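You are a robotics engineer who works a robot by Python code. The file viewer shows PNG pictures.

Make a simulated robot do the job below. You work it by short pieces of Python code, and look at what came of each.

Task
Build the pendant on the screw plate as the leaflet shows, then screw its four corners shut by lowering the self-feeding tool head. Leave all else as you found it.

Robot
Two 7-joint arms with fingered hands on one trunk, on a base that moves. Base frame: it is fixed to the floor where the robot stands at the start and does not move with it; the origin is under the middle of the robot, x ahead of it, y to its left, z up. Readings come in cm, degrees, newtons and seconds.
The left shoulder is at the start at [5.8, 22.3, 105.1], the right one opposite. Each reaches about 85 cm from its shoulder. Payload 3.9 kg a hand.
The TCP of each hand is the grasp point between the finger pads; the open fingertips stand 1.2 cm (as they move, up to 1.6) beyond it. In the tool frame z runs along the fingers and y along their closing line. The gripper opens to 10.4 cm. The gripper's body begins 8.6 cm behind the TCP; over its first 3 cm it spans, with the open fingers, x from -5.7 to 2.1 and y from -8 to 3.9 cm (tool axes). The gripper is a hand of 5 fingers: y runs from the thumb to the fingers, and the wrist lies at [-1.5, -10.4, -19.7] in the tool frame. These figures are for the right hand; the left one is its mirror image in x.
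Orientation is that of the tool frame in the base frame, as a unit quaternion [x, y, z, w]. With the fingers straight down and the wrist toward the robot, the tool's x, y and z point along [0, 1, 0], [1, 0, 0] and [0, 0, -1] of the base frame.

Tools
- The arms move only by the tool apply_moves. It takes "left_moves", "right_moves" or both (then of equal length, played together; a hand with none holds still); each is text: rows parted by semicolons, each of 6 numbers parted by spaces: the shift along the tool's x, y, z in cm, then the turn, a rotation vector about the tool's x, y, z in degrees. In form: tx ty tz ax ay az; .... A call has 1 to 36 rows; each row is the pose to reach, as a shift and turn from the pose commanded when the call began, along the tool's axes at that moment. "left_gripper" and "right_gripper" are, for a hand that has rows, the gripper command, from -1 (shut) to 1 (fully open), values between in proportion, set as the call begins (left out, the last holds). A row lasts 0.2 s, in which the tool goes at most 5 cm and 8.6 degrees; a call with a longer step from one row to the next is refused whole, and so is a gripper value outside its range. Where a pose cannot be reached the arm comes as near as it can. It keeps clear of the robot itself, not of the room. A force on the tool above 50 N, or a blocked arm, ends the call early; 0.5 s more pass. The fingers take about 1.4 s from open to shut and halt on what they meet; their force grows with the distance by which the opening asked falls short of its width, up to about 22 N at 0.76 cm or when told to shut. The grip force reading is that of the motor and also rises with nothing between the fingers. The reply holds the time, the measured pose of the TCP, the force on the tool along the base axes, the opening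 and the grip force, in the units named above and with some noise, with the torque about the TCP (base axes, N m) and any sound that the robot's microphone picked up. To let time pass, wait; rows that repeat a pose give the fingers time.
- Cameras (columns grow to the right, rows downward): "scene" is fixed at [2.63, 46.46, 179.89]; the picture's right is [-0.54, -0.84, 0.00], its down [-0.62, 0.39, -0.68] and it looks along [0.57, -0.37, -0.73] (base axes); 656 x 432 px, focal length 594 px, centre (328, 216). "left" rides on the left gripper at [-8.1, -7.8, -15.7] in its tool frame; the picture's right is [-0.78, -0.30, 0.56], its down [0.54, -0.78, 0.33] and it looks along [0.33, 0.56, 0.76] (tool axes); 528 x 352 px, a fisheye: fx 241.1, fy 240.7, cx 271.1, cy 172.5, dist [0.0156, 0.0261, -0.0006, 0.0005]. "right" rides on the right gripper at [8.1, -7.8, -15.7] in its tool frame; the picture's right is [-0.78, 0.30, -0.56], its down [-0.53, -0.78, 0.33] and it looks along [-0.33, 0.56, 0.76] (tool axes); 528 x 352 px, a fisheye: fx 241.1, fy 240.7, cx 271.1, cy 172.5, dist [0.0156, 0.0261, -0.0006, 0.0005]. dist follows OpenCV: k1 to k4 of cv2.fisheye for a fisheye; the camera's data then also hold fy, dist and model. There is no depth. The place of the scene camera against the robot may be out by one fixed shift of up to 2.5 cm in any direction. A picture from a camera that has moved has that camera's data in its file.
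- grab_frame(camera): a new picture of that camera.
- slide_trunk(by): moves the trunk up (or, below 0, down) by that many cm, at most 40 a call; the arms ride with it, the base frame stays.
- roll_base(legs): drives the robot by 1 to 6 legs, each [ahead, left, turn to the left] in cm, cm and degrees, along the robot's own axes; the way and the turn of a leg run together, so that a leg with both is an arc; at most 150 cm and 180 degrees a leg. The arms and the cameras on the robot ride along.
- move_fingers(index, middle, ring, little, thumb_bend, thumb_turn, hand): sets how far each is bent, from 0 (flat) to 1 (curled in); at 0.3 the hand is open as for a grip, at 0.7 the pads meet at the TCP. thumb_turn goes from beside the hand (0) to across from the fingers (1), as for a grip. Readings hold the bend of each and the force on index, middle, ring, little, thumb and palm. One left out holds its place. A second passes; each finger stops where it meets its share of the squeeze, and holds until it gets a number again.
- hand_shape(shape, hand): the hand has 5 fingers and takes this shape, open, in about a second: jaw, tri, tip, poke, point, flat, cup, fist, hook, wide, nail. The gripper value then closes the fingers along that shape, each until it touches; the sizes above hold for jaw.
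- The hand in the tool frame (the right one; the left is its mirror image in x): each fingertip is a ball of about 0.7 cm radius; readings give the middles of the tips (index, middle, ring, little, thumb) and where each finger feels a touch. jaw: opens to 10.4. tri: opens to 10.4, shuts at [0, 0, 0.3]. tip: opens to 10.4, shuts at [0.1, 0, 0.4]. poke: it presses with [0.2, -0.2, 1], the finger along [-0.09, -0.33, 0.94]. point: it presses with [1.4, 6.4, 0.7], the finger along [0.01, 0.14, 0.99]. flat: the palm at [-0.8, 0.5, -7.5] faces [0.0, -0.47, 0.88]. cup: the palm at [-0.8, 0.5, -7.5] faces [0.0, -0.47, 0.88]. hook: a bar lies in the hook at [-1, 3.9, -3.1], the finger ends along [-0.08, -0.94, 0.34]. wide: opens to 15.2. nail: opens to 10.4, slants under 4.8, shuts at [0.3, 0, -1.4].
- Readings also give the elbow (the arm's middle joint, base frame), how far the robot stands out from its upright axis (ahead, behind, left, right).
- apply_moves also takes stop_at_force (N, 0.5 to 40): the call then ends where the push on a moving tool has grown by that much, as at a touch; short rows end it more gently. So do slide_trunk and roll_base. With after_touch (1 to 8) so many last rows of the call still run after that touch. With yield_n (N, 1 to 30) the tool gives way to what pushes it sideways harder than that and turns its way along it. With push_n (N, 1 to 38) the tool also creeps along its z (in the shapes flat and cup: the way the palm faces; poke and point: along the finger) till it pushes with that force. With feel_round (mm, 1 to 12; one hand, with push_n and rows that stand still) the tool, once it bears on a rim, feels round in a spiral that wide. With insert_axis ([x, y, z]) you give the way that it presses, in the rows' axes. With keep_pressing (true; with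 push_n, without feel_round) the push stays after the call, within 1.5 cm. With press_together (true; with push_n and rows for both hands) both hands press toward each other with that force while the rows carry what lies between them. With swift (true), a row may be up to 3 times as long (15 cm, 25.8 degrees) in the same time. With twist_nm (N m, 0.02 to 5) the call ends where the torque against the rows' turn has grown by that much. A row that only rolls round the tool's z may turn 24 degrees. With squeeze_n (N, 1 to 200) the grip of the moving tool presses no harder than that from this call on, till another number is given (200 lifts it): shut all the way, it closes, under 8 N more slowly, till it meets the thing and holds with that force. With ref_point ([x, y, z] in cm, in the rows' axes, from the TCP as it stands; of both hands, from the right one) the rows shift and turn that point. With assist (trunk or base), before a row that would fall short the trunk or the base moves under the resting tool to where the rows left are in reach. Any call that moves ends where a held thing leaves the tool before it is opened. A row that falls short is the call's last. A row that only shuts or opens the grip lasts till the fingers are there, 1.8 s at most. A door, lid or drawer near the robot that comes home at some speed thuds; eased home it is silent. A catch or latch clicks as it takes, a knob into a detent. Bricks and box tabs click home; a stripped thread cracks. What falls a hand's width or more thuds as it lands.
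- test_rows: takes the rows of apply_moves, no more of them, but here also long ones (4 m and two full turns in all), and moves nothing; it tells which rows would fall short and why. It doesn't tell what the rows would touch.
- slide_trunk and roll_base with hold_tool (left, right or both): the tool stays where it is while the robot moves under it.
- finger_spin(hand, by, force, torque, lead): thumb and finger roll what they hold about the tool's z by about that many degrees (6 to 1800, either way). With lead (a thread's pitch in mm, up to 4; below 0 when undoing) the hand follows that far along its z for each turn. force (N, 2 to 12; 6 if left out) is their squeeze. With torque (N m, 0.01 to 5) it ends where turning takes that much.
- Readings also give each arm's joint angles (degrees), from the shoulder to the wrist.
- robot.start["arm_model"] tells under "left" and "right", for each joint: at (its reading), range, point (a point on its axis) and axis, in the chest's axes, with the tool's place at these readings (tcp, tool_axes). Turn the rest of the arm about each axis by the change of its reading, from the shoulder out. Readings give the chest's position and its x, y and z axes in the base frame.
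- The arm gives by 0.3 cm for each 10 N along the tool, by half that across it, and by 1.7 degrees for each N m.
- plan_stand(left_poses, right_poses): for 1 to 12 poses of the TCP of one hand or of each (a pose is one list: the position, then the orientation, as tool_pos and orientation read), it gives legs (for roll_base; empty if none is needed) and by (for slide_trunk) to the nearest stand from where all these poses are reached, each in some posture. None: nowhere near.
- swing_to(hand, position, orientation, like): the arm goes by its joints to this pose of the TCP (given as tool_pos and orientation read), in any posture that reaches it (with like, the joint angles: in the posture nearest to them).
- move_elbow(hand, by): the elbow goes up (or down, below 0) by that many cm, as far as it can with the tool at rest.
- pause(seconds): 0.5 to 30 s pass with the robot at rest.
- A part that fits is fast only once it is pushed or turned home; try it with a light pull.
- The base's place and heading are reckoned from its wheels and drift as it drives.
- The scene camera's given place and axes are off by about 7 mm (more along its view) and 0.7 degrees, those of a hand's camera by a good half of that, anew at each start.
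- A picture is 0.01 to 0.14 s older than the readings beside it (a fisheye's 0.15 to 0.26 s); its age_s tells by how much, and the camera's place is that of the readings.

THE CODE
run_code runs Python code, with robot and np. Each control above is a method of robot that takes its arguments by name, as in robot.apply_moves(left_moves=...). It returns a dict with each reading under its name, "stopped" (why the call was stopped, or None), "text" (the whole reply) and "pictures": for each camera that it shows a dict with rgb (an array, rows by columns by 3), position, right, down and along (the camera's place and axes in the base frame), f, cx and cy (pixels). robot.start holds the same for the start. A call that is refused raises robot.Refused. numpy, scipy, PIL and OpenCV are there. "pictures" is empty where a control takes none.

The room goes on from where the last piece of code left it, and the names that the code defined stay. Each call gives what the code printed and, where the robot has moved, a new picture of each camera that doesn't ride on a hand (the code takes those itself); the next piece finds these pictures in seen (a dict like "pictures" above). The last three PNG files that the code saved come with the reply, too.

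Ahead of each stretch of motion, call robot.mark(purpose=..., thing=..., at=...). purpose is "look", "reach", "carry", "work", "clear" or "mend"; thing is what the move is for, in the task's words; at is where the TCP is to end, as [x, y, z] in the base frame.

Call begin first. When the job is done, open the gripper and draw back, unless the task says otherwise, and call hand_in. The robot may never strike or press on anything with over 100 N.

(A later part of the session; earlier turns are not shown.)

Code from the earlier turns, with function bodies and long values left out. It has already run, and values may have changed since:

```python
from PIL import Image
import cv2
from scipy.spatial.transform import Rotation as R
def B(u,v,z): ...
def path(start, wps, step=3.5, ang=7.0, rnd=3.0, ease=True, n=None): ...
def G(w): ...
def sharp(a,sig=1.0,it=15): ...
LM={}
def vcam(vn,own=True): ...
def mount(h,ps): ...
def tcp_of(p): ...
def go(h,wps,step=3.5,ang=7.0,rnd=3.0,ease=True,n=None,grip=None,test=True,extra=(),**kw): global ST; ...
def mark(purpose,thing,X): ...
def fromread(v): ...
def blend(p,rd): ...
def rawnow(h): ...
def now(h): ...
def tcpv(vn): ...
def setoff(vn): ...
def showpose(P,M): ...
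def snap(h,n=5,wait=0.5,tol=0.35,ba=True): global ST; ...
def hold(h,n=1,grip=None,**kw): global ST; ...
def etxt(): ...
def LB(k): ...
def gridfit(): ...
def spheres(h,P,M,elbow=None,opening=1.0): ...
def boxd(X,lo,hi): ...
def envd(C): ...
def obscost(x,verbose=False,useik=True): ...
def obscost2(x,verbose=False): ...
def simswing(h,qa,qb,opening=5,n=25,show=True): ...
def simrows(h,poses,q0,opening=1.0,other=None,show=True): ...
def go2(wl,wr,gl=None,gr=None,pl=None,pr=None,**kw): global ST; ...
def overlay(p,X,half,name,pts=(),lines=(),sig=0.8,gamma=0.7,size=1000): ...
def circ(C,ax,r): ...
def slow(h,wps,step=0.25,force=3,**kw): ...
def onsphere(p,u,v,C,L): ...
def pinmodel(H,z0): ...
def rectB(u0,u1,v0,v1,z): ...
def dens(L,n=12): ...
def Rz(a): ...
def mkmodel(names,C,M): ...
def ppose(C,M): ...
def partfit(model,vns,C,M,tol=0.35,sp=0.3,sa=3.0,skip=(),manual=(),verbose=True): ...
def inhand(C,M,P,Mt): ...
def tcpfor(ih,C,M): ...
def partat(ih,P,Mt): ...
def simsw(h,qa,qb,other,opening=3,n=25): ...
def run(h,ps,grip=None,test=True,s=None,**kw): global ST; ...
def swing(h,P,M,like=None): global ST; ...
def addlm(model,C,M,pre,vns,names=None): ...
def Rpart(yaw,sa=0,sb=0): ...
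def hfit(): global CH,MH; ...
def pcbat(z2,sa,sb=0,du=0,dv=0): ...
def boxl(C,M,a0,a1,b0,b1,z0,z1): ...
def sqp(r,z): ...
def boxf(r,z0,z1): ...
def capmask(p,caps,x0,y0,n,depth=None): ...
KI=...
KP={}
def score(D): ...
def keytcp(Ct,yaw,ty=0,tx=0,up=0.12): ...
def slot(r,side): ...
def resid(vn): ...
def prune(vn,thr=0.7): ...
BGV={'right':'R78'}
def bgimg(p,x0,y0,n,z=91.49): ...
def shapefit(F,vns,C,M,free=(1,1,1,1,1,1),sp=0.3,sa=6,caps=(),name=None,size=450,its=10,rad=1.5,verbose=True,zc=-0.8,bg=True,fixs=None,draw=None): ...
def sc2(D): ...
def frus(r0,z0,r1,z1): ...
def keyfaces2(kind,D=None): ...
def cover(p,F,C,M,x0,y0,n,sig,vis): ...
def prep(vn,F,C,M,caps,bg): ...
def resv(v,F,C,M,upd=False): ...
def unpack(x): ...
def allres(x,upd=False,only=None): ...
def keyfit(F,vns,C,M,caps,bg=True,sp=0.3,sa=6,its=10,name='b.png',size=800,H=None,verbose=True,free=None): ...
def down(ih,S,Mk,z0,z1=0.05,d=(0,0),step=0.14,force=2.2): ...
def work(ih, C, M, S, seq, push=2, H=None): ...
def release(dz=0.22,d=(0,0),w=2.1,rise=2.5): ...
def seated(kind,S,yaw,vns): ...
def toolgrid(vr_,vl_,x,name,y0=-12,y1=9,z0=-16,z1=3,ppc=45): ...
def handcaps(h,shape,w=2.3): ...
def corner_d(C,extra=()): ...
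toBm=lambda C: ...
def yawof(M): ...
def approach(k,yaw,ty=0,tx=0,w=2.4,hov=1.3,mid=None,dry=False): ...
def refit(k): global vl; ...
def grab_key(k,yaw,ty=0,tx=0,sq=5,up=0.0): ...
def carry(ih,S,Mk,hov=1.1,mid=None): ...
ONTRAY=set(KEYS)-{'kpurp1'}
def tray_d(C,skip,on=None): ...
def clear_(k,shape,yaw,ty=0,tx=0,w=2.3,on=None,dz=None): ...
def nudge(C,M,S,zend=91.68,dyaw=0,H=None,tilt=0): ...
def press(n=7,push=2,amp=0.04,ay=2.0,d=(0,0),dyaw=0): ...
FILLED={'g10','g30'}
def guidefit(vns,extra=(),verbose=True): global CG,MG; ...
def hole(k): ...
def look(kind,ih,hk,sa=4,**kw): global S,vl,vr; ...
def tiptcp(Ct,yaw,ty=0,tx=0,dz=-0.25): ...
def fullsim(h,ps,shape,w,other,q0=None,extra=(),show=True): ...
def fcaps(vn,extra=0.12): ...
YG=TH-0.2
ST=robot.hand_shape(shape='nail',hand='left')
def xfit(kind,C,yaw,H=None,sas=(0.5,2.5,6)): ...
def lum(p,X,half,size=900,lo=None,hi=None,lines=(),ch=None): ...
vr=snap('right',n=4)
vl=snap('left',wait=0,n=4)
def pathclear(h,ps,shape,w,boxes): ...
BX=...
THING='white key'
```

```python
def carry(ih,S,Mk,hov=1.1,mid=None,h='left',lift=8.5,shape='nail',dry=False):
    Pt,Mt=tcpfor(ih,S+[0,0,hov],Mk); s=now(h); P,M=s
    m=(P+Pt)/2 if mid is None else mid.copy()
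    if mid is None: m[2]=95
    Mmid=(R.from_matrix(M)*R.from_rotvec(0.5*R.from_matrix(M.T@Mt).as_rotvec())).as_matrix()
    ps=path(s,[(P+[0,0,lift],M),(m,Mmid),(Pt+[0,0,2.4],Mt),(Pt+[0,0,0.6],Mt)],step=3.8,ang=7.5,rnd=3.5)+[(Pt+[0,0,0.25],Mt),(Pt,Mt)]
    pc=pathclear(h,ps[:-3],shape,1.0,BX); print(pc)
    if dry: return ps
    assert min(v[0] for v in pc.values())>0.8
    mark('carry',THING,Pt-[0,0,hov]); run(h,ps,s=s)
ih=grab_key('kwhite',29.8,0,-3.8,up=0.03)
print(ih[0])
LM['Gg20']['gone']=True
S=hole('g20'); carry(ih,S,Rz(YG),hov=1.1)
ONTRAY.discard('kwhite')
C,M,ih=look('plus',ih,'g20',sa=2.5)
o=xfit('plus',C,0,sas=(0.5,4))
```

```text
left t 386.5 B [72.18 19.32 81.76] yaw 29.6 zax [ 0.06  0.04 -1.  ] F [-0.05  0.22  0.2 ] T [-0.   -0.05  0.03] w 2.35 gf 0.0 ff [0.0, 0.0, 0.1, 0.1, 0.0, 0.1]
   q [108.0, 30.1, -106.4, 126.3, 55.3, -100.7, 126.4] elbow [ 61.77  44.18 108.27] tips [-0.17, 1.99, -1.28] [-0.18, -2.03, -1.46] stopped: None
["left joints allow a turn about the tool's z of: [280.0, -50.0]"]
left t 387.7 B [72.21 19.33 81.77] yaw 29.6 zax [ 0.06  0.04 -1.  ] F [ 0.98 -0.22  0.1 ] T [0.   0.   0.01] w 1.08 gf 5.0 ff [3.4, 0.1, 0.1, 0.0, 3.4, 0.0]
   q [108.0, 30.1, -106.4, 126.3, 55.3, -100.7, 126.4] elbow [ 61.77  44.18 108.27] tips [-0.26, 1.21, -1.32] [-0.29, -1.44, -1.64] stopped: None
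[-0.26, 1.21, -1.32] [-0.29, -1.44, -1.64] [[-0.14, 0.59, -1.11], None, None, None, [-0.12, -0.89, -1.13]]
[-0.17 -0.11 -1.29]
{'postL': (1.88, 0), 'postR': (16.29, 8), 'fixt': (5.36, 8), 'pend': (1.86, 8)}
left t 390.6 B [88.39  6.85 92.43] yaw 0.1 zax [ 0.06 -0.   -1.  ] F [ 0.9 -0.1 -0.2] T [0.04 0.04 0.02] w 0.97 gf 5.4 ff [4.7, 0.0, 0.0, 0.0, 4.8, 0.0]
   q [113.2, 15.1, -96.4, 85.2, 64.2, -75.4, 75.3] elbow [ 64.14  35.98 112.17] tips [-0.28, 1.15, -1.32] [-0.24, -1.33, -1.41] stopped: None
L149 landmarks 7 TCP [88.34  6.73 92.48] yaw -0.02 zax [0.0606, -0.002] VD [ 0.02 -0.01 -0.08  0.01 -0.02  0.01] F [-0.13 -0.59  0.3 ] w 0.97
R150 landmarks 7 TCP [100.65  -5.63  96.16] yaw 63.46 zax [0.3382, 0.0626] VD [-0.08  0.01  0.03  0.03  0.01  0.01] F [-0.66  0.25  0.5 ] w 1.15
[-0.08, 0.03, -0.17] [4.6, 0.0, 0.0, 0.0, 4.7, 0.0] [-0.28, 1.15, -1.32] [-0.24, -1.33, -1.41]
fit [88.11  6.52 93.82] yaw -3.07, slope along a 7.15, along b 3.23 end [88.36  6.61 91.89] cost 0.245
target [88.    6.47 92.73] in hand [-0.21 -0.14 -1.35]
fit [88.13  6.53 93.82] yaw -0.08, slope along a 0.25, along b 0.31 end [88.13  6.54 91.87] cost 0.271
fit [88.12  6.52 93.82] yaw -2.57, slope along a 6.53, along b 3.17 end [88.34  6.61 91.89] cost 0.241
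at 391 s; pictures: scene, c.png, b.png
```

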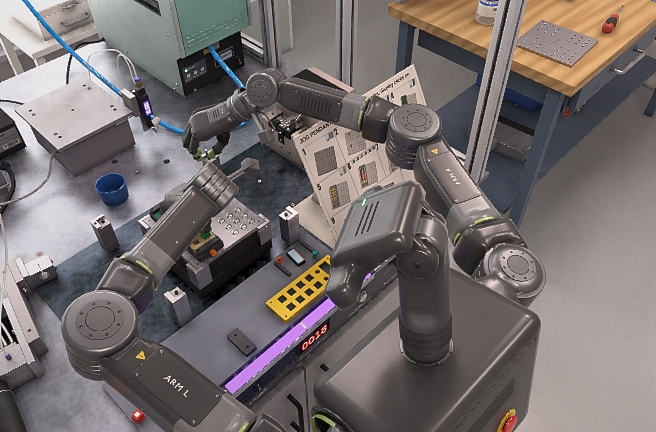

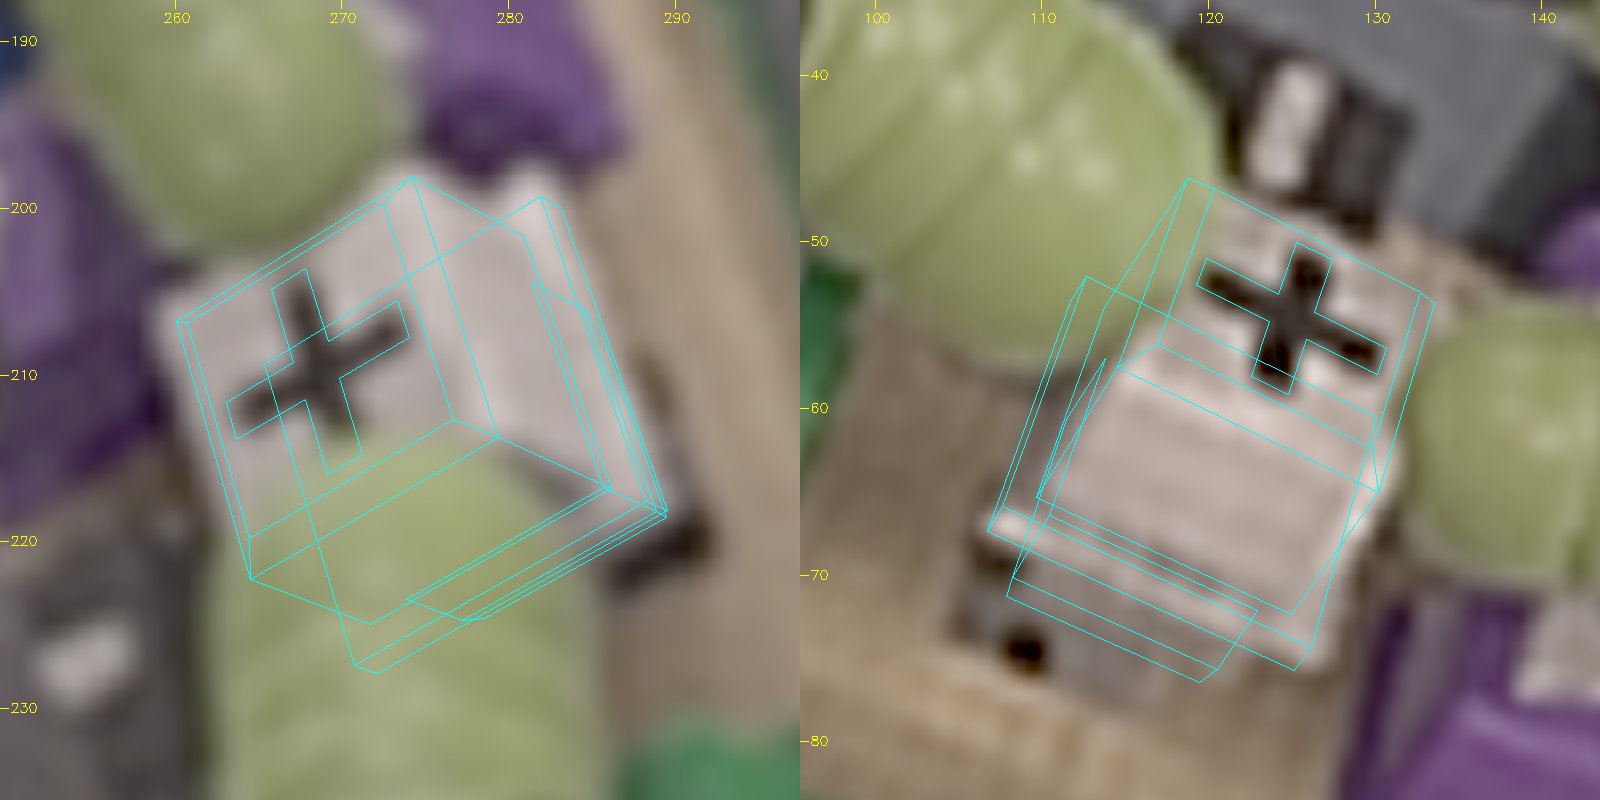

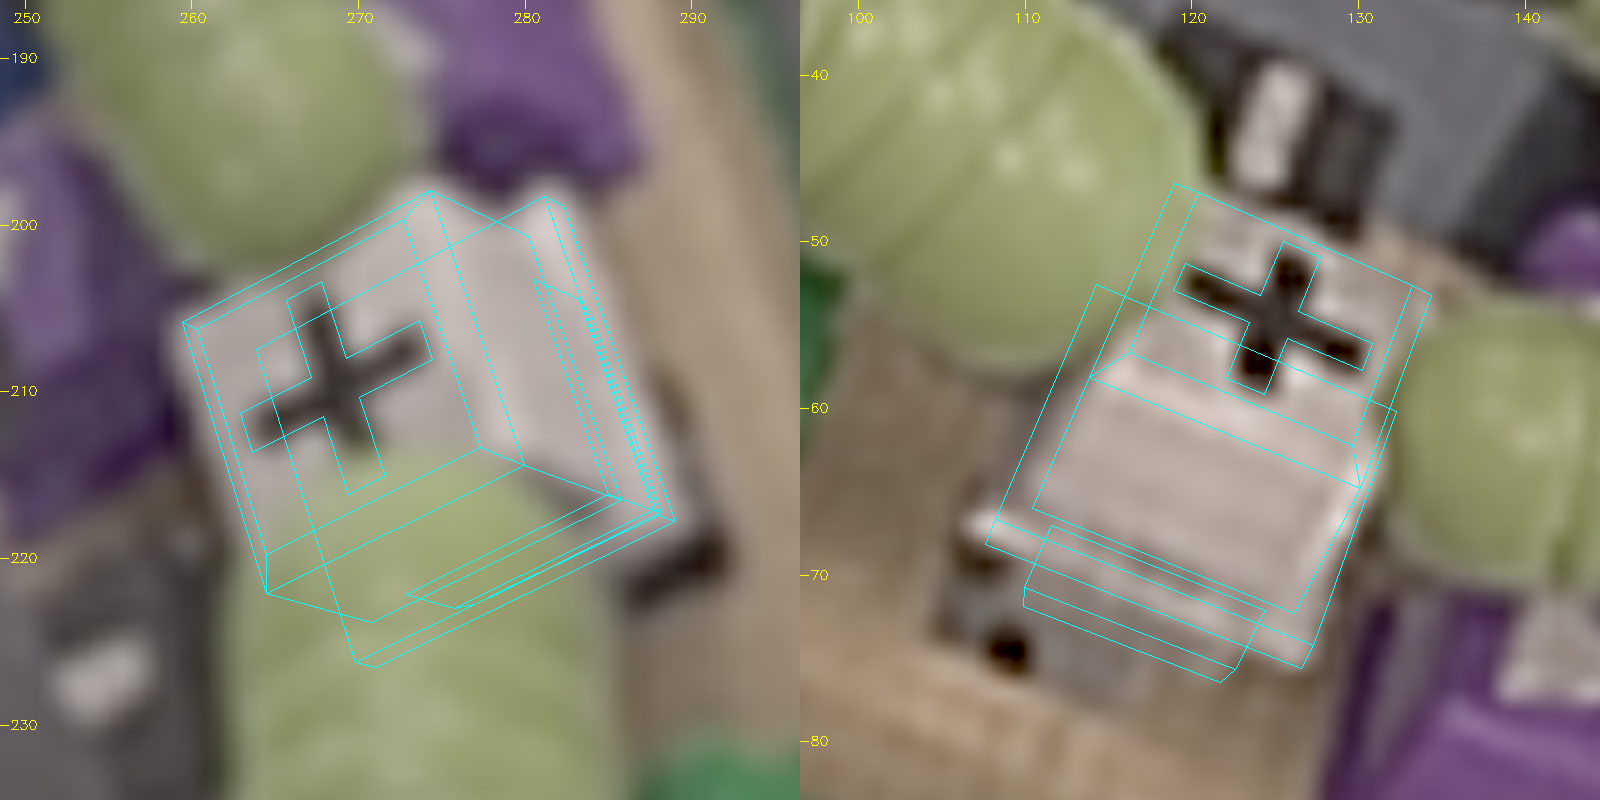

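```python
def avgp(a,b,f=0.5):
    return a[0]*(1-f)+b[0]*f,(R.from_matrix(a[1])*R.from_rotvec(f*R.from_matrix(a[1].T@b[1]).as_rotvec())).as_matrix()
C,M=avgp(*o); ih=inhand(C,M,*tcpv(vl))
mark('work',THING,tcpv(vl)[0]+B(-0.24,-0.1,-0.7))
nudge(C,M,S,zend=91.64,dyaw=1.0,tilt=0.25)
C,M,ih=look('plus',ih,'g20',sa=2.5)
o=xfit('plus',C,0,sas=(0.5,4))
```

```text
nudge [-0.24 -0.11 -0.24]
left t 391.9 B [88.05  6.5  92.34] yaw 0.9 zax [ 0.05 -0.   -1.  ] F [-0.08  0.12  0.2 ] T [-0.04 -0.01 -0.02] w 0.97 gf 5.2 ff [4.7, 0.1, 0.0, 0.1, 4.7, 0.0]
   q [113.1, 14.5, -96.3, 84.8, 64.7, -76.3, 76.1] elbow [ 64.04  35.69 111.93] tips [-0.28, 1.15, -1.32] [-0.24, -1.33, -1.41] stopped: None
L151 landmarks 7 TCP [88.07  6.59 92.3 ] yaw 0.98 zax [0.0466, -0.0004] VD [ 0.02 -0.07 -0.01 -0.01 -0.01  0.02] F [-0.51  0.93 -0.9 ] w 0.97
R152 landmarks 7 TCP [100.64  -5.63  96.18] yaw 63.50 zax [0.3382, 0.063] VD [-0.07  0.02  0.   -0.    0.03  0.02] F [-0.14  0.75 -0.2 ] w 1.15
[0.33, 0.19, -0.25] [4.7, 0.1, 0.0, 0.0, 4.7, 0.1] [-0.28, 1.15, -1.32] [-0.24, -1.33, -1.41]
fit [87.86  6.36 93.66] yaw -1.20, slope along a 5.03, along b 4.65 end [88.04  6.52 91.72] cost 0.208
target [88.    6.47 92.73] in hand [-0.23 -0.15 -1.37]
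fit [87.87  6.39 93.63] yaw 1.08, slope along a 0.38, along b 0.28 end [87.89  6.4  91.68] cost 0.229
fit [87.86  6.36 93.66] yaw -0.87, slope along a 4.85, along b 4.19 end [88.03  6.5  91.72] cost 0.204
at 392 s; pictures: scene, c.png, b.png
```

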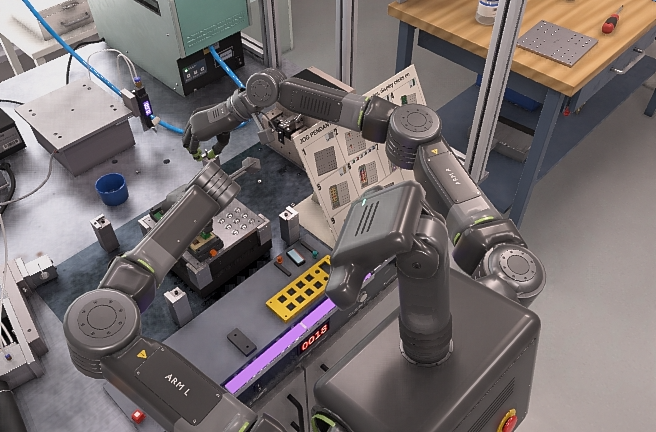

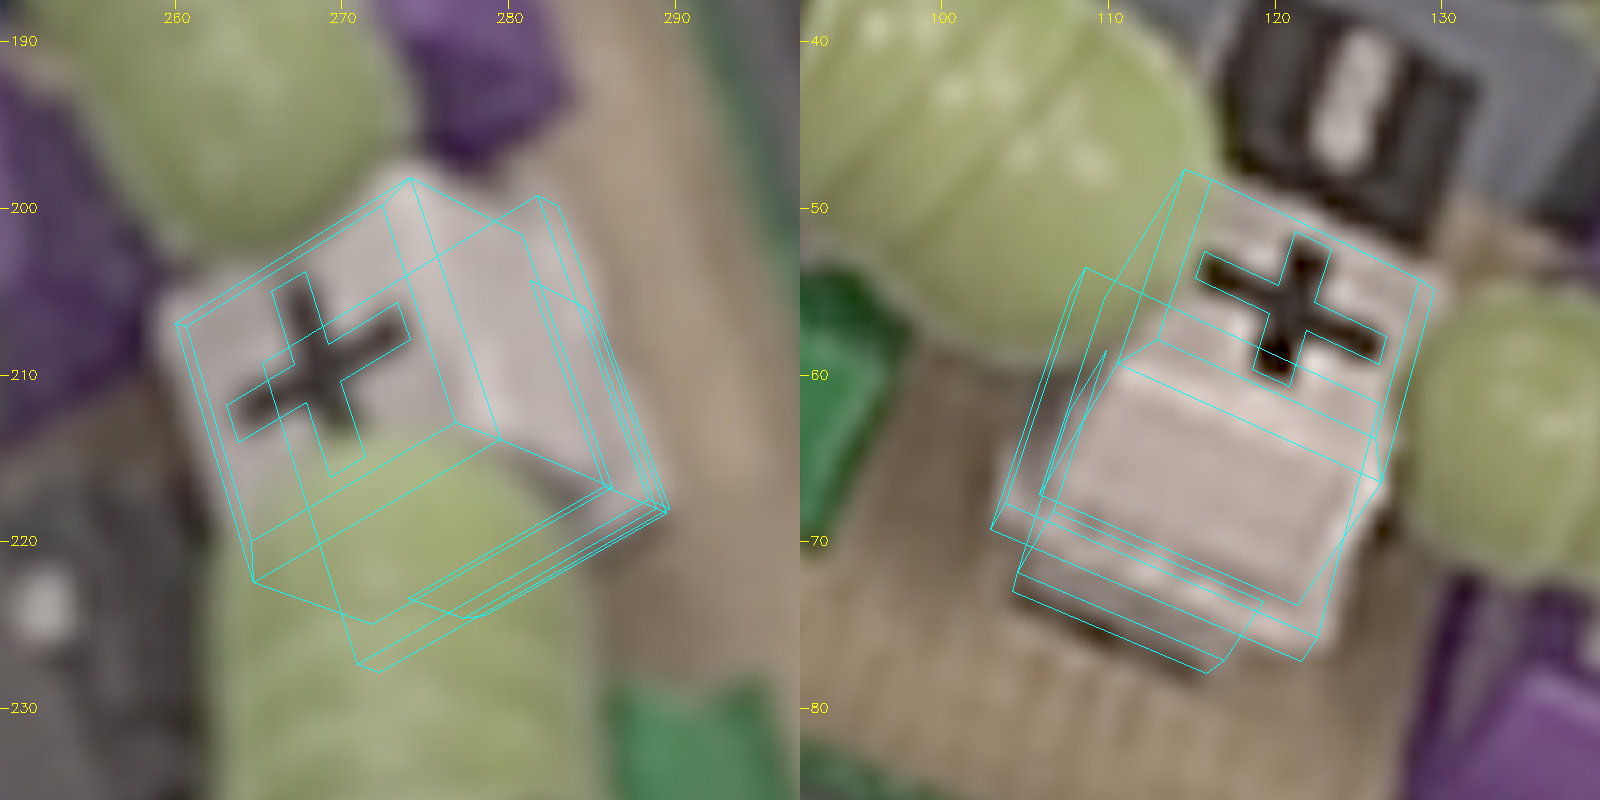

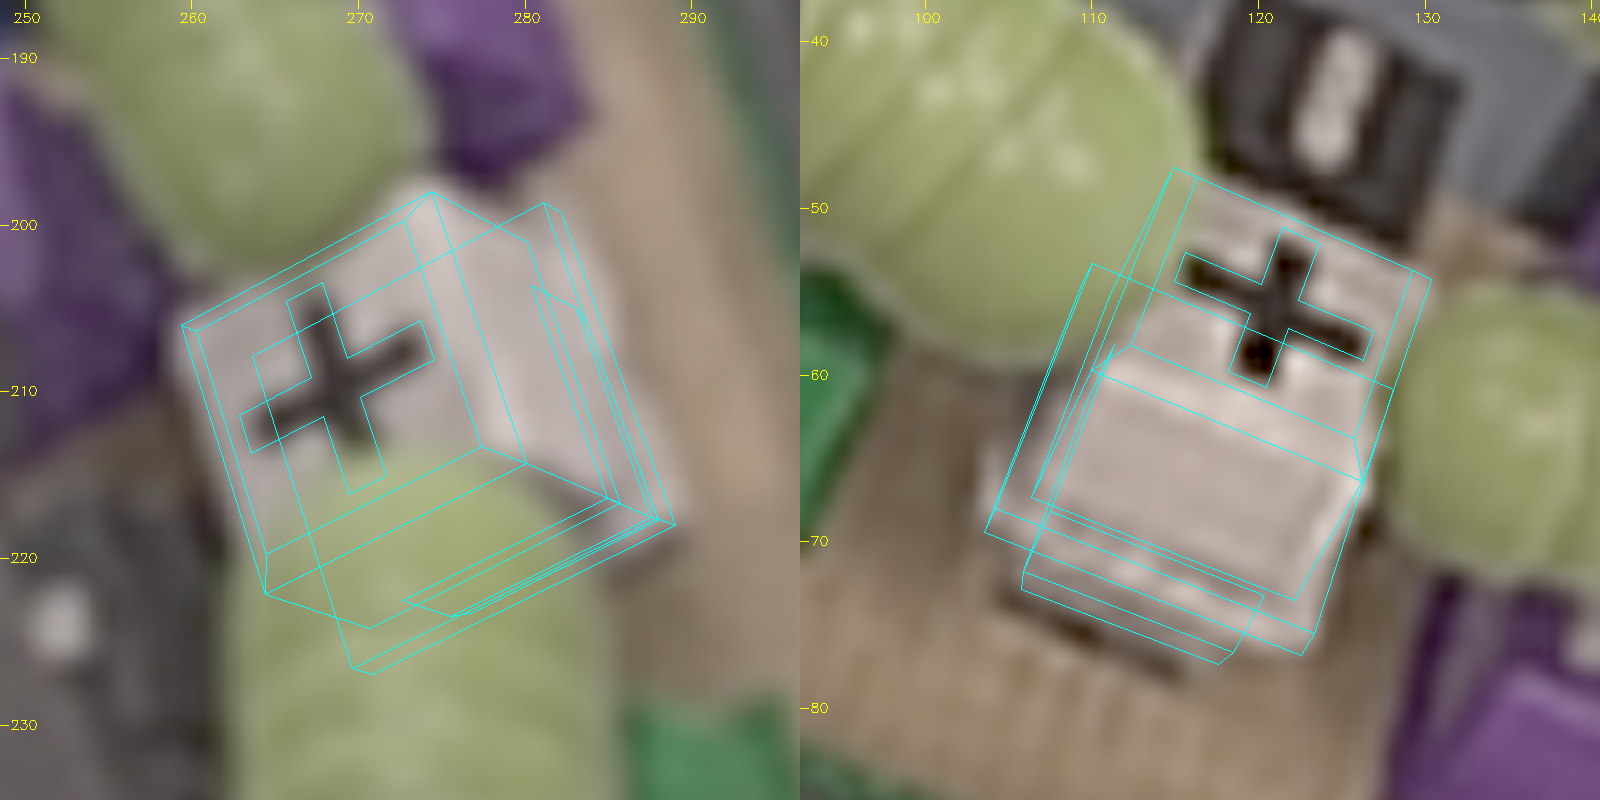

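```python
z=press(n=8,push=2,amp=0.03,ay=1.5,d=(0.0,0.0))
C,M,ih=look('plus',ih,'g20',sa=2.5)
print(ST['left_touch'])
```

```text
left t 394.3 B [88.03  6.61 91.92] yaw 1.4 zax [ 0.05 -0.   -1.  ] F [ 0.9 -0.1  2.6] T [-0.06  0.01  0.02] w 0.87 gf 5.0 ff [5.7, 0.0, 0.0, 0.0, 7.2, 0.0]
   q [112.5, 14.5, -96.2, 84.9, 64.0, -76.4, 76.7] elbow [ 64.11  35.56 111.36] tips [-0.39, 1.08, -1.2] [-0.24, -1.33, -1.41] stopped: None
sank 0.35
L153 landmarks 6 TCP [88.08  6.58 91.92] yaw 1.29 zax [0.0486, -0.004] VD [-0.03 -0.01  0.03  0.01 -0.   -0.  ] F [-0.01  0.41  2.3 ] w 0.87
R154 landmarks 7 TCP [100.64  -5.6   96.15] yaw 63.47 zax [0.3382, 0.0629] VD [-0.08  0.01  0.04  0.02  0.02  0.  ] F [-0.37 -0.74 -0.7 ] w 1.15
[-0.08, 0.96, 2.58] [5.7, 0.1, 0.0, 0.1, 7.3, 0.0] [-0.39, 1.08, -1.2] [-0.24, -1.33, -1.41]
fit [87.92  6.33 93.14] yaw -1.79, slope along a 7.43, along b 5.88 end [88.17  6.52 91.22] cost 0.188
target [88.    6.45 92.73] in hand [-0.26 -0.1  -1.22]
[[-0.13, 0.83, -0.83], None, None, None, [-0.11, -1.11, -0.83]]
at 395 s; pictures: scene, b.png
```

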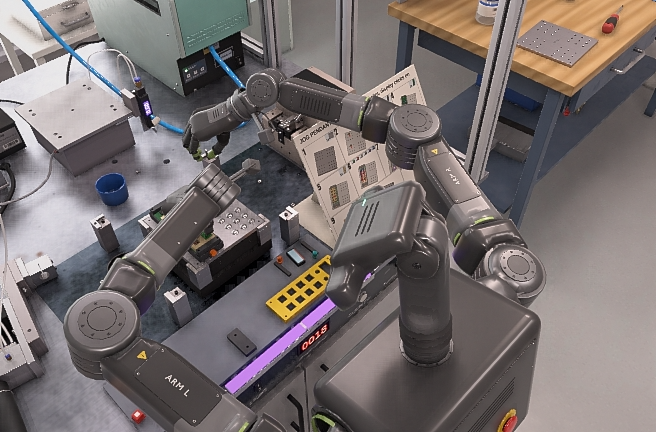

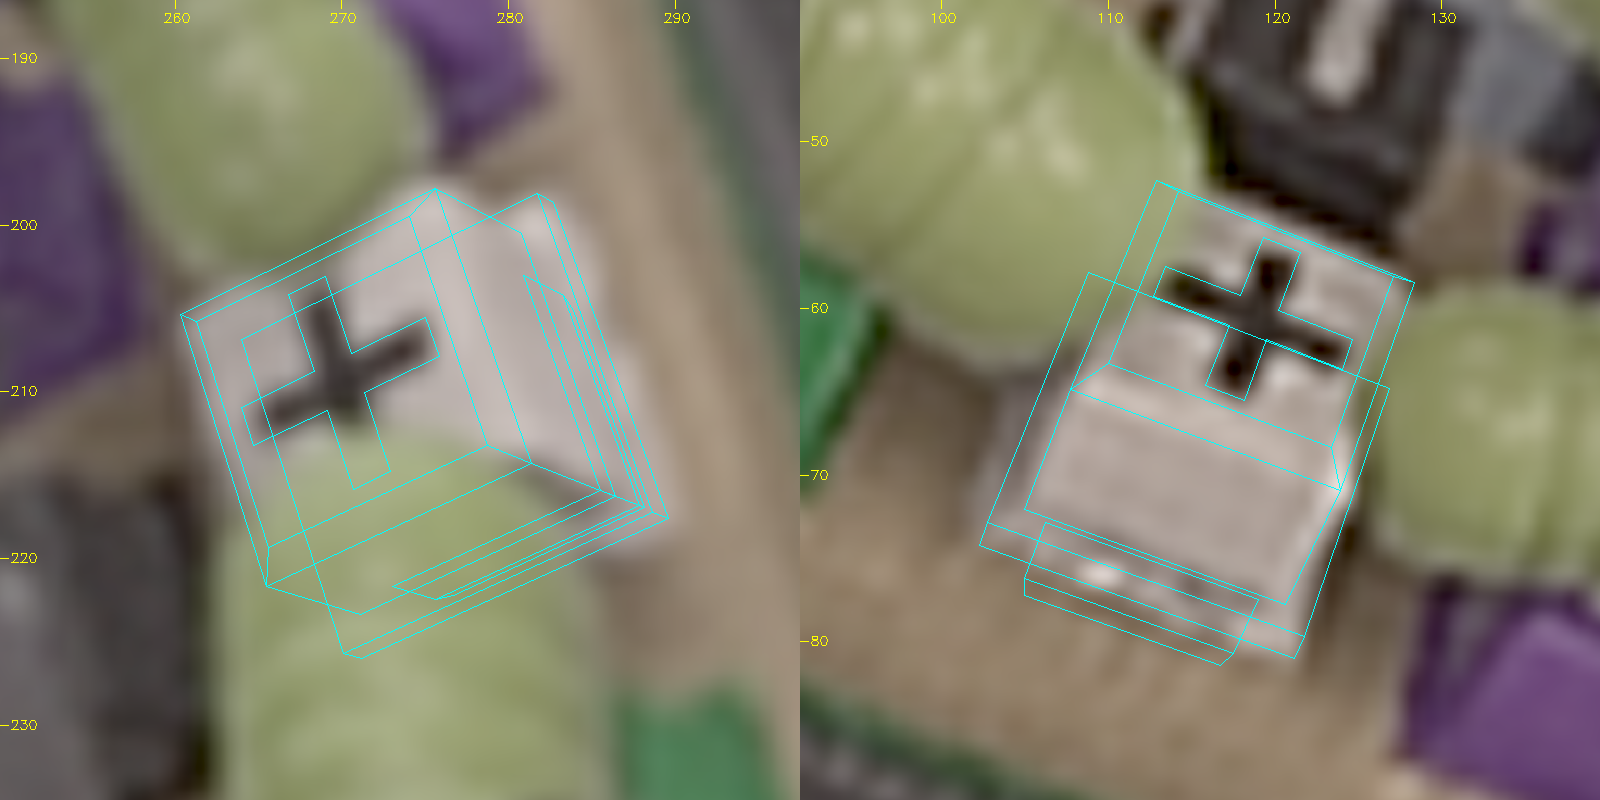

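```python
def release2(d=(0,0),w=2.1,rise=2.2,h='left'):
    s=now(h); P,Mt=s; P1=P+B(d[0],d[1],0)
    mark('clear',THING,P1+[0,0,rise])
    run(h,[(P1,Mt),(P1+[0,0,0.05],Mt),(P1+[0,0,0.1],Mt),(P1+[0,0,0.4],Mt),(P1+[0,0,rise*0.55],Mt),(P1+[0,0,rise],Mt)],s=s,grip=G(w),squeeze_n=200)
release2(d=(0.04,0.07))
vr=snap('right',n=4); vl=snap('left',wait=0,n=4)
seated('plus',S,0,[vl,vr])
im=[overlay(vcam(v),B(90,7.7,92),70,None,size=950,gamma=0.6) for v in (vl,vr)]
Image.fromarray(np.hstack(im)).save('c.png')
approach('kred',7.8,0,-4,dry=True)
```

```text
left t 397.2 B [88.26  6.64 94.06] yaw 1.3 zax [ 0.05 -0.   -1.  ] F [0.  0.  0.4] T [0.02 0.01 0.01] w 2.32 gf 0.0 ff [0.0, 0.1, 0.0, 0.0, 0.1, 0.0]
   q [114.0, 14.5, -94.5, 83.9, 65.7, -77.9, 74.7] elbow [ 63.86  35.68 112.7 ] tips [-0.34, 1.81, -1.38] [-0.31, -1.91, -1.48] stopped: None
R155 landmarks 6 TCP [100.67  -5.65  96.18] yaw 63.47 zax [0.3381, 0.063] VD [-0.05  0.03  0.03  0.01  0.02 -0.  ] F [1.06 0.17 0.1 ] w 1.15
L156 landmarks 7 TCP [88.16  6.65 94.07] yaw 1.24 zax [0.0485, -0.0036] VD [-0.01  0.03 -0.    0.01  0.   -0.01] F [-0.37 -0.74 -0.5 ] w 2.32
fit [87.91  6.44 92.78] yaw 1.23, slope along a 1.37, along b 5.85 end [87.96  6.64 90.84] cost 0.248
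[87.2  8.1 94.1] [114  17 -95  87  66 -78  76] 0.0 elbow [ 64.  37. 113.]
[83.  14.3 94.3] [116  30 -95 103  65 -81  80] 0.0 elbow [ 61.  44. 113.]
[78.8 20.5 94.3] [118  42 -95 117  65 -83  81] 0.0 elbow [ 57.  50. 113.]
[74.8 26.6 92.7] [118  56 -96 128  63 -83  81] 0.0 elbow [ 52.  55. 111.]
[70.8 32.6 90.6] [117  71 -98 137  61 -80  76] 0.01 elbow [ 45.  60. 108.]
[68.1 36.5 86.7] [ 113   82 -102  142   53  -75   73] 0.0 elbow [ 39.  62. 106.]
[68.  36.7 82.9] [ 108   82 -106  141   44  -71   77] 0.0 elbow [ 39.  62. 105.]
[68.  36.7 82.9] [ 108   82 -106  141   44  -71   77] 0.0 elbow [ 39.  62. 105.]
env -2.9 (sphere 0, row 12) other 5.3 ikerr 0.01
every row is in reach
at 398 s; pictures: scene, b.png, c.png
```

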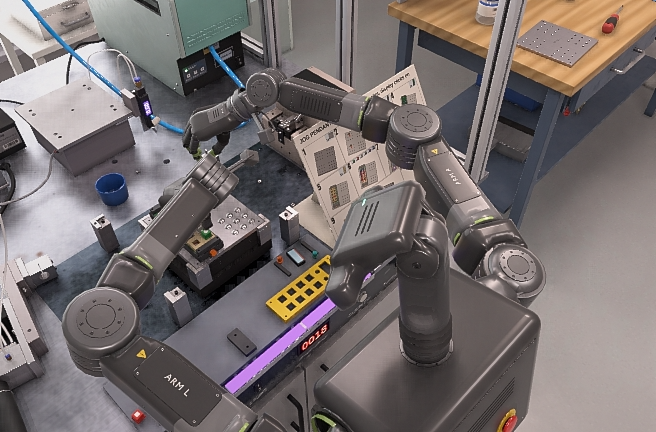

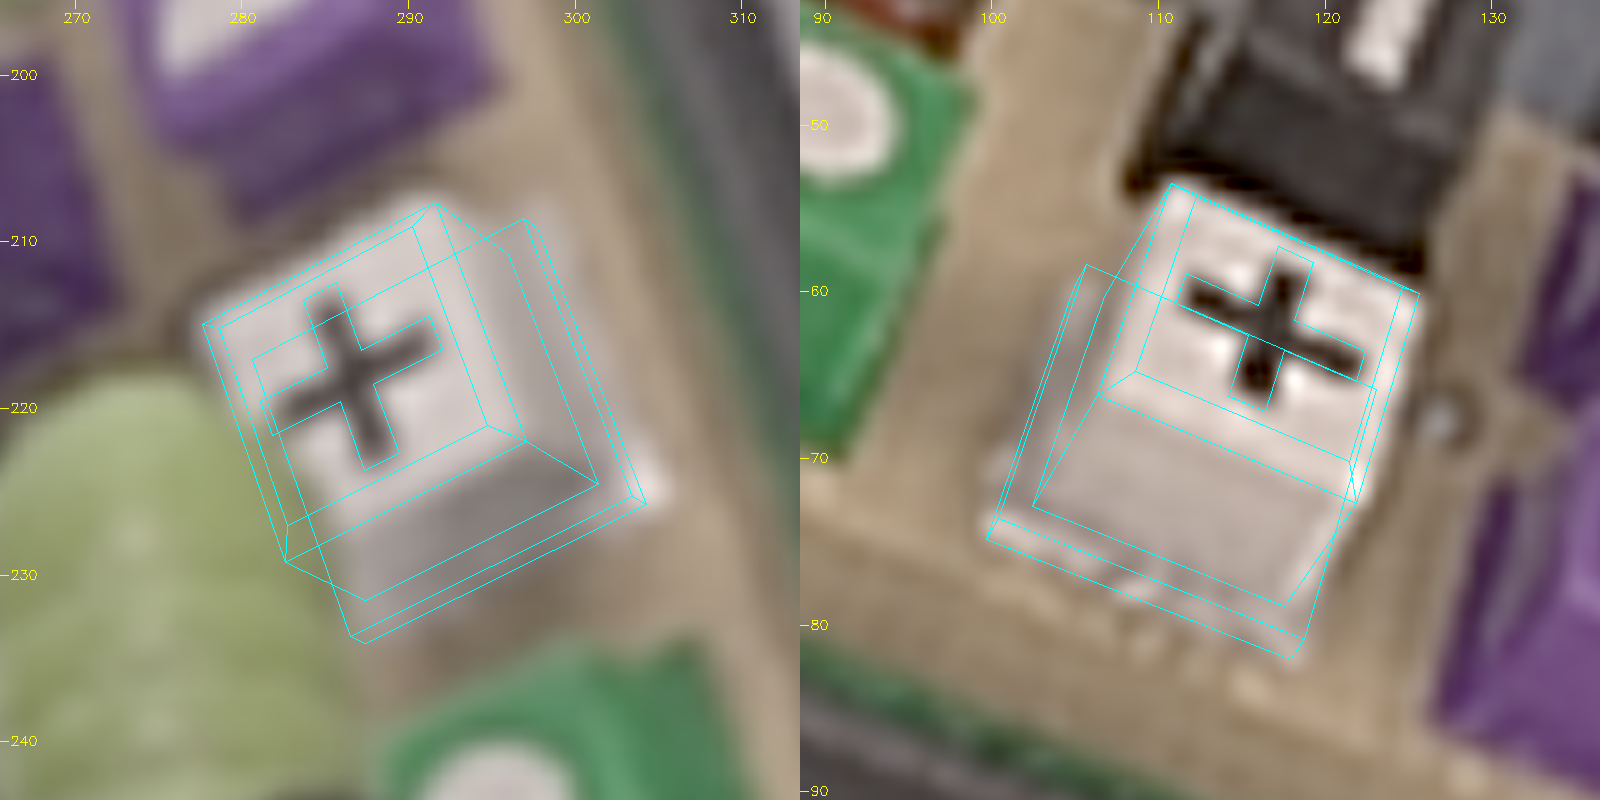

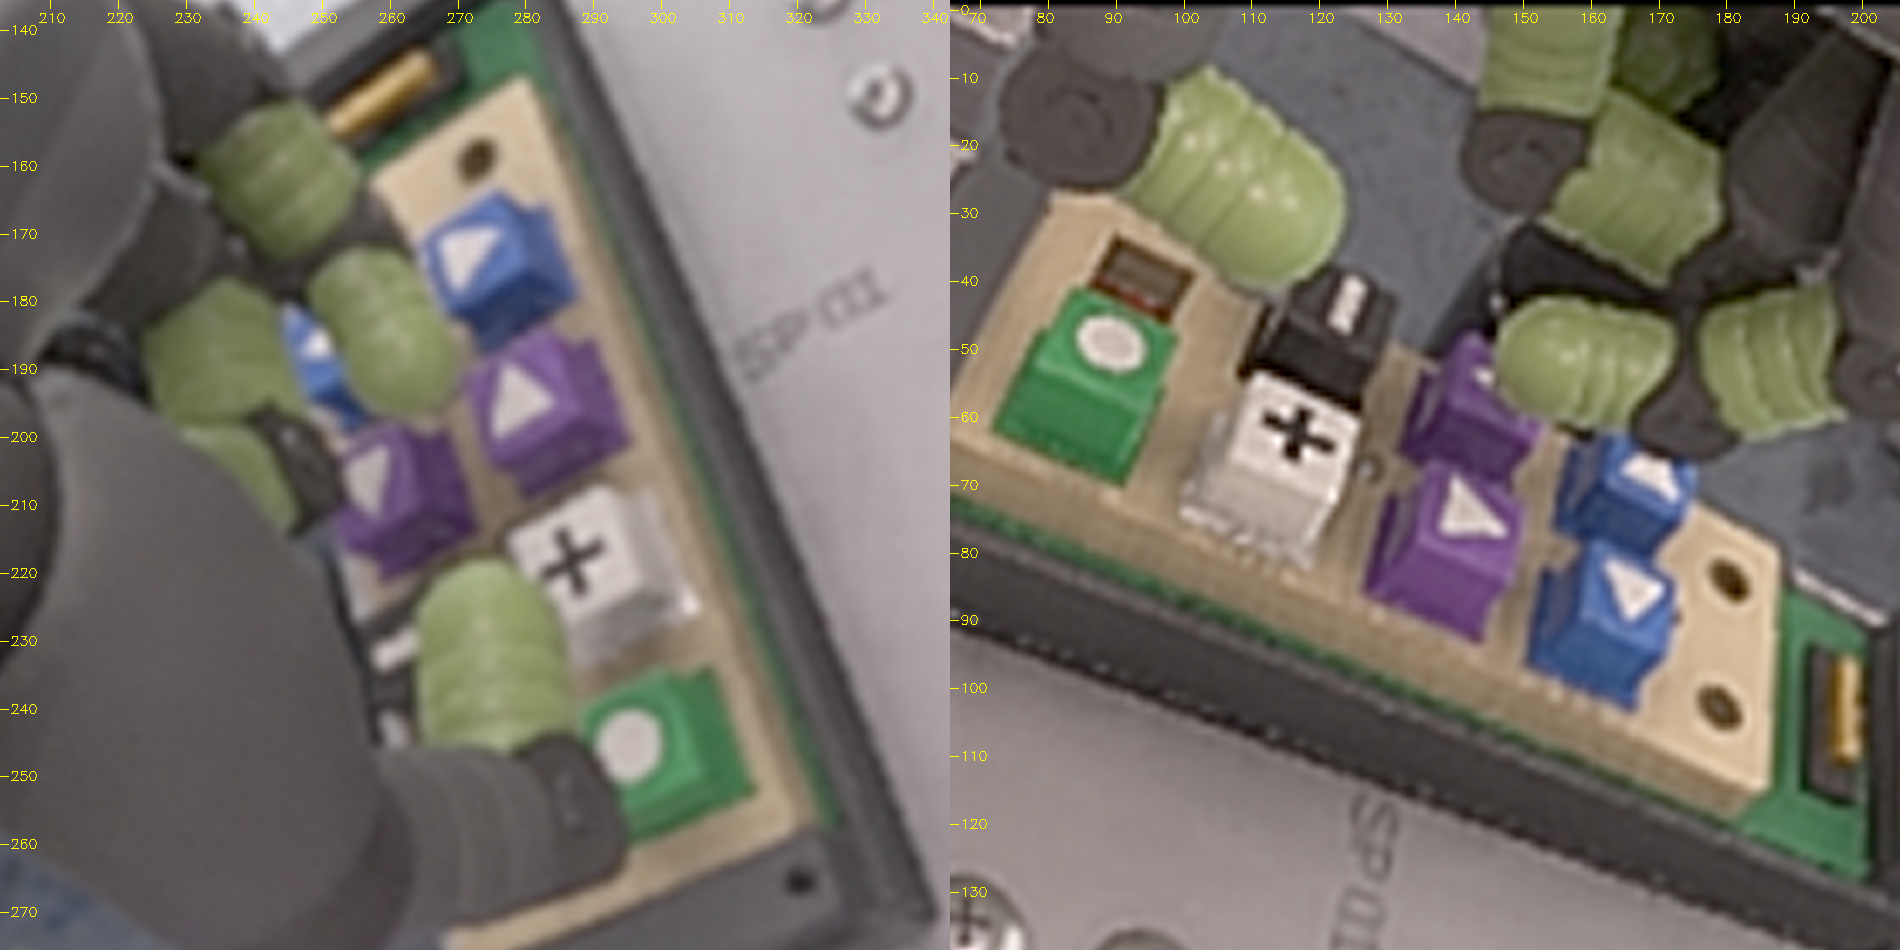

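```python
FILLED.add('g20'); BGV['right']=vr
THING='red key'
approach('kred',7.8,0,-4)
refit('kred'); VRED=vl
a=vcam(vl)['rgbf']; Image.fromarray((np.clip(cv2.resize(sharp(a,0.8,10),None,fx=3.4,fy=3.4,interpolation=cv2.INTER_CUBIC)/255,0,1)**0.75*255).astype(np.uint8)).save('d.png')
```

```text
env -2.9 (sphere 0, row 12) other 5.3 ikerr 0.01
left t 401.4 B [68.15 36.83 82.75] yaw 7.5 zax [ 0.07  0.01 -1.  ] F [-0.88  0.2   0.  ] T [-0.01 -0.01  0.01] w 2.33 gf 0.0 ff [0.0, 0.0, 0.0, 0.0, 0.0, 0.0]
   q [104.7, 82.4, -102.2, 141.6, 44.8, -71.2, 75.9] elbow [ 38.98  61.87 104.87] tips [-0.28, 1.89, -1.26] [-0.3, -2.02, -1.47] stopped: None
L157 landmarks 1 TCP [68.04 36.71 82.84] yaw 7.48 zax [0.0686, 0.0055] VD [-0.05  0.03 -0.    0.01  0.02 -0.  ] F [-0.12 -0.08 -0.4 ] w 2.33
fit [67.98 36.37 83.05] yaw 9.41, slope along a -0.07, along b 0.02 end [67.97 36.37 81.1 ] cost 0.203
at 402 s; pictures: scene, c.png, d.png
```

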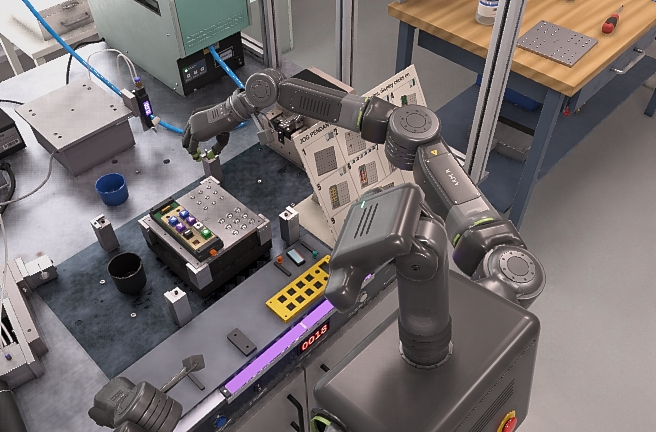

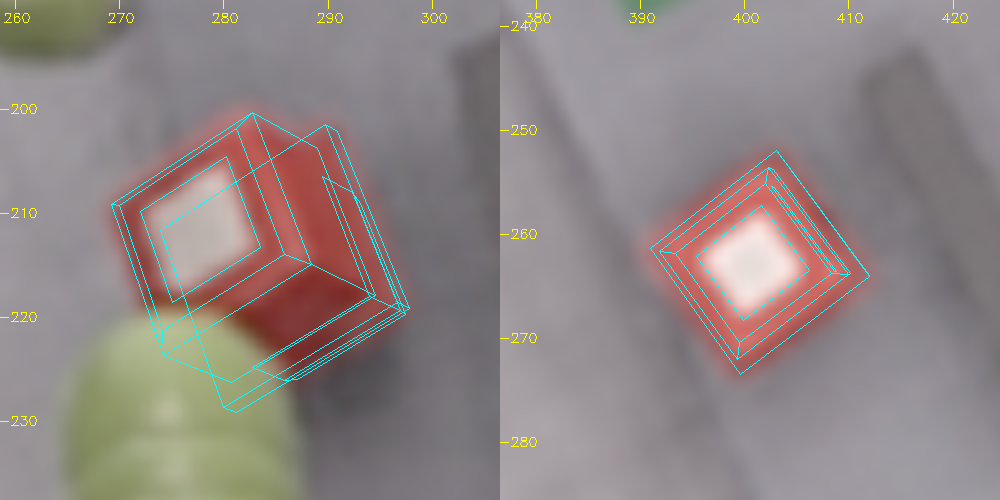

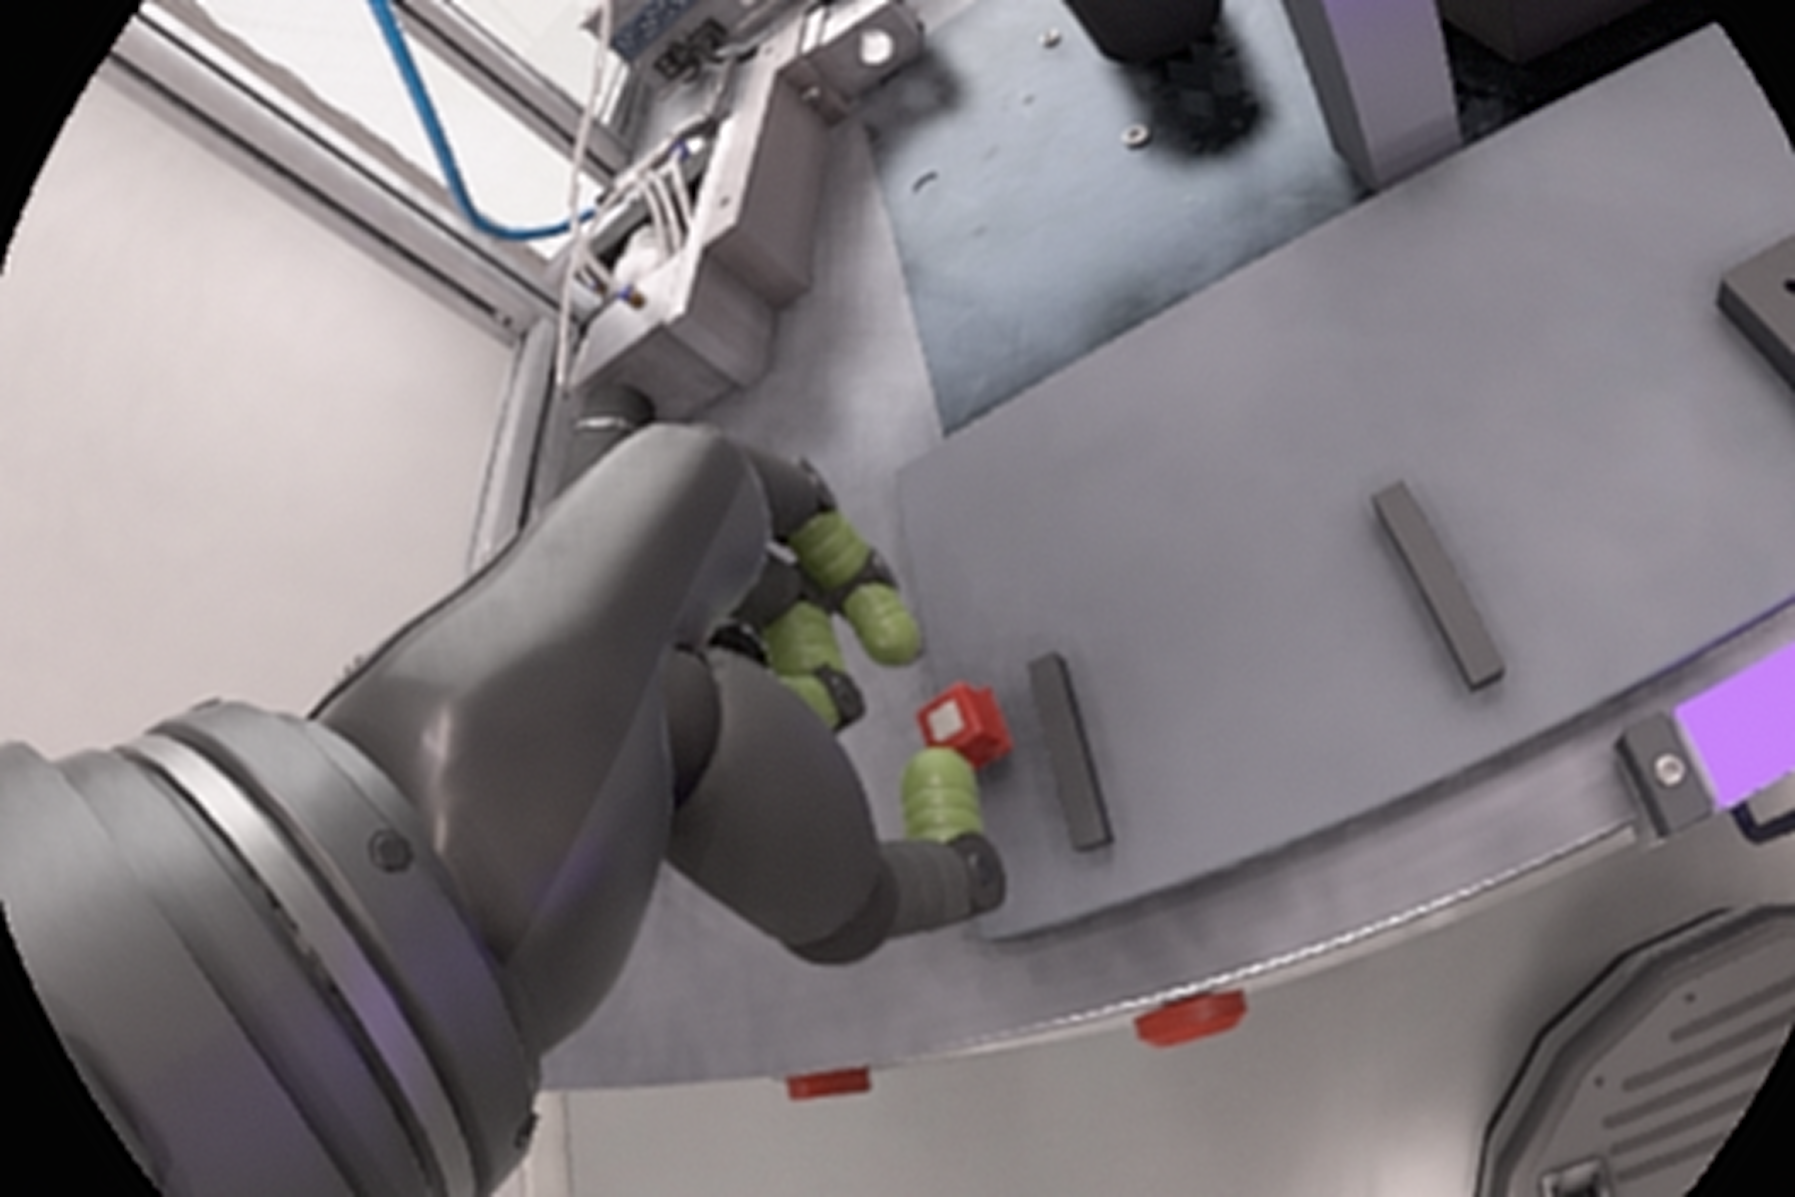

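```python
ih=grab_key('kred',8.8,0,-4,up=0.0)
print(ih[0])
LM['Gg31']['gone']=True
S=hole('g31'); carry(ih,S,Rz(YG),hov=1.1,lift=9.5)
ONTRAY.discard('kred')
C,M,ih=look('sq',ih,'g31',sa=2.5)
o=xfit('sq',C,0,sas=(0.5,4))
```

```text
left t 403.5 B [68.05 36.72 81.65] yaw 9.2 zax [ 0.07  0.01 -1.  ] F [ 0.39 -0.09  0.3 ] T [0.   0.   0.04] w 2.33 gf 0.0 ff [0.0, 0.0, 0.0, 0.1, 0.0, 0.0]
   q [102.6, 80.9, -103.1, 141.6, 41.4, -72.2, 79.5] elbow [ 39.92  61.95 104.48] tips [-0.28, 1.89, -1.26] [-0.3, -2.02, -1.47] stopped: None
["left joints allow a turn about the tool's z of: [240.0, -90.0]"]
left t 405.0 B [68.22 36.72 81.81] yaw 9.0 zax [ 0.07  0.01 -1.  ] F [-0.6  -0.38  1.6 ] T [0.01 0.02 0.05] w 0.94 gf 5.1 ff [5.1, 0.0, 0.1, 0.1, 5.3, 0.0]
   q [102.7, 80.9, -103.1, 141.6, 41.6, -72.2, 79.5] elbow [ 39.98  61.51 104.59] tips [-0.23, 1.07, -1.31] [-0.34, -1.43, -1.51] stopped: None
[-0.23, 1.07, -1.31] [-0.34, -1.43, -1.51] [[-0.25, 0.57, -1.06], None, None, None, [-0.13, -0.91, -1.09]]
[-0.33 -0.18 -1.29]
{'postL': (6.45, 9), 'postR': (18.43, 12), 'fixt': (5.32, 12), 'pend': (1.82, 12)}
left t 409.2 B [85.74  9.3  92.57] yaw -0.7 zax [ 0.07  0.   -1.  ] F [ 0.05 -0.22  0.  ] T [-0.   -0.05  0.02] w 0.94 gf 4.5 ff [4.2, 0.1, 0.0, 0.0, 4.1, 0.1]
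   q [113.0, 21.2, -95.3, 95.1, 61.9, -77.7, 77.8] elbow [ 63.15  39.3  112.13] tips [-0.23, 1.07, -1.31] [-0.34, -1.43, -1.51] stopped: None
L158 landmarks 5 TCP [85.73  9.29 92.53] yaw -0.79 zax [0.0732, 0.0044] VD [-0.02  0.    0.    0.   -0.   -0.01] F [-0.04 -0.2  -0.3 ] w 0.94
R159 landmarks 7 TCP [100.65  -5.61  96.17] yaw 63.48 zax [0.3385, 0.0627] VD [0.01 0.06 0.04 0.02 0.01 0.01] F [-0.09  0.53  0.  ] w 1.15
[0.17, 0.11, -0.02] [4.1, 0.0, 0.0, 0.0, 4.0, 0.0] [-0.23, 1.07, -1.31] [-0.34, -1.43, -1.51]
fit [85.56  9.06 93.81] yaw 1.98, slope along a 2.02, along b 1.91 end [85.63  9.13 91.86] cost 0.194
target [85.45  9.1  92.73] in hand [-0.22 -0.07 -1.29]
fit [85.57  9.07 93.79] yaw 2.85, slope along a 0.15, along b 0.06 end [85.58  9.08 91.84] cost 0.204
fit [85.56  9.06 93.8 ] yaw 2.24, slope along a 1.65, along b 1.30 end [85.62  9.11 91.86] cost 0.192
at 410 s; pictures: scene, c.png, b.png
```

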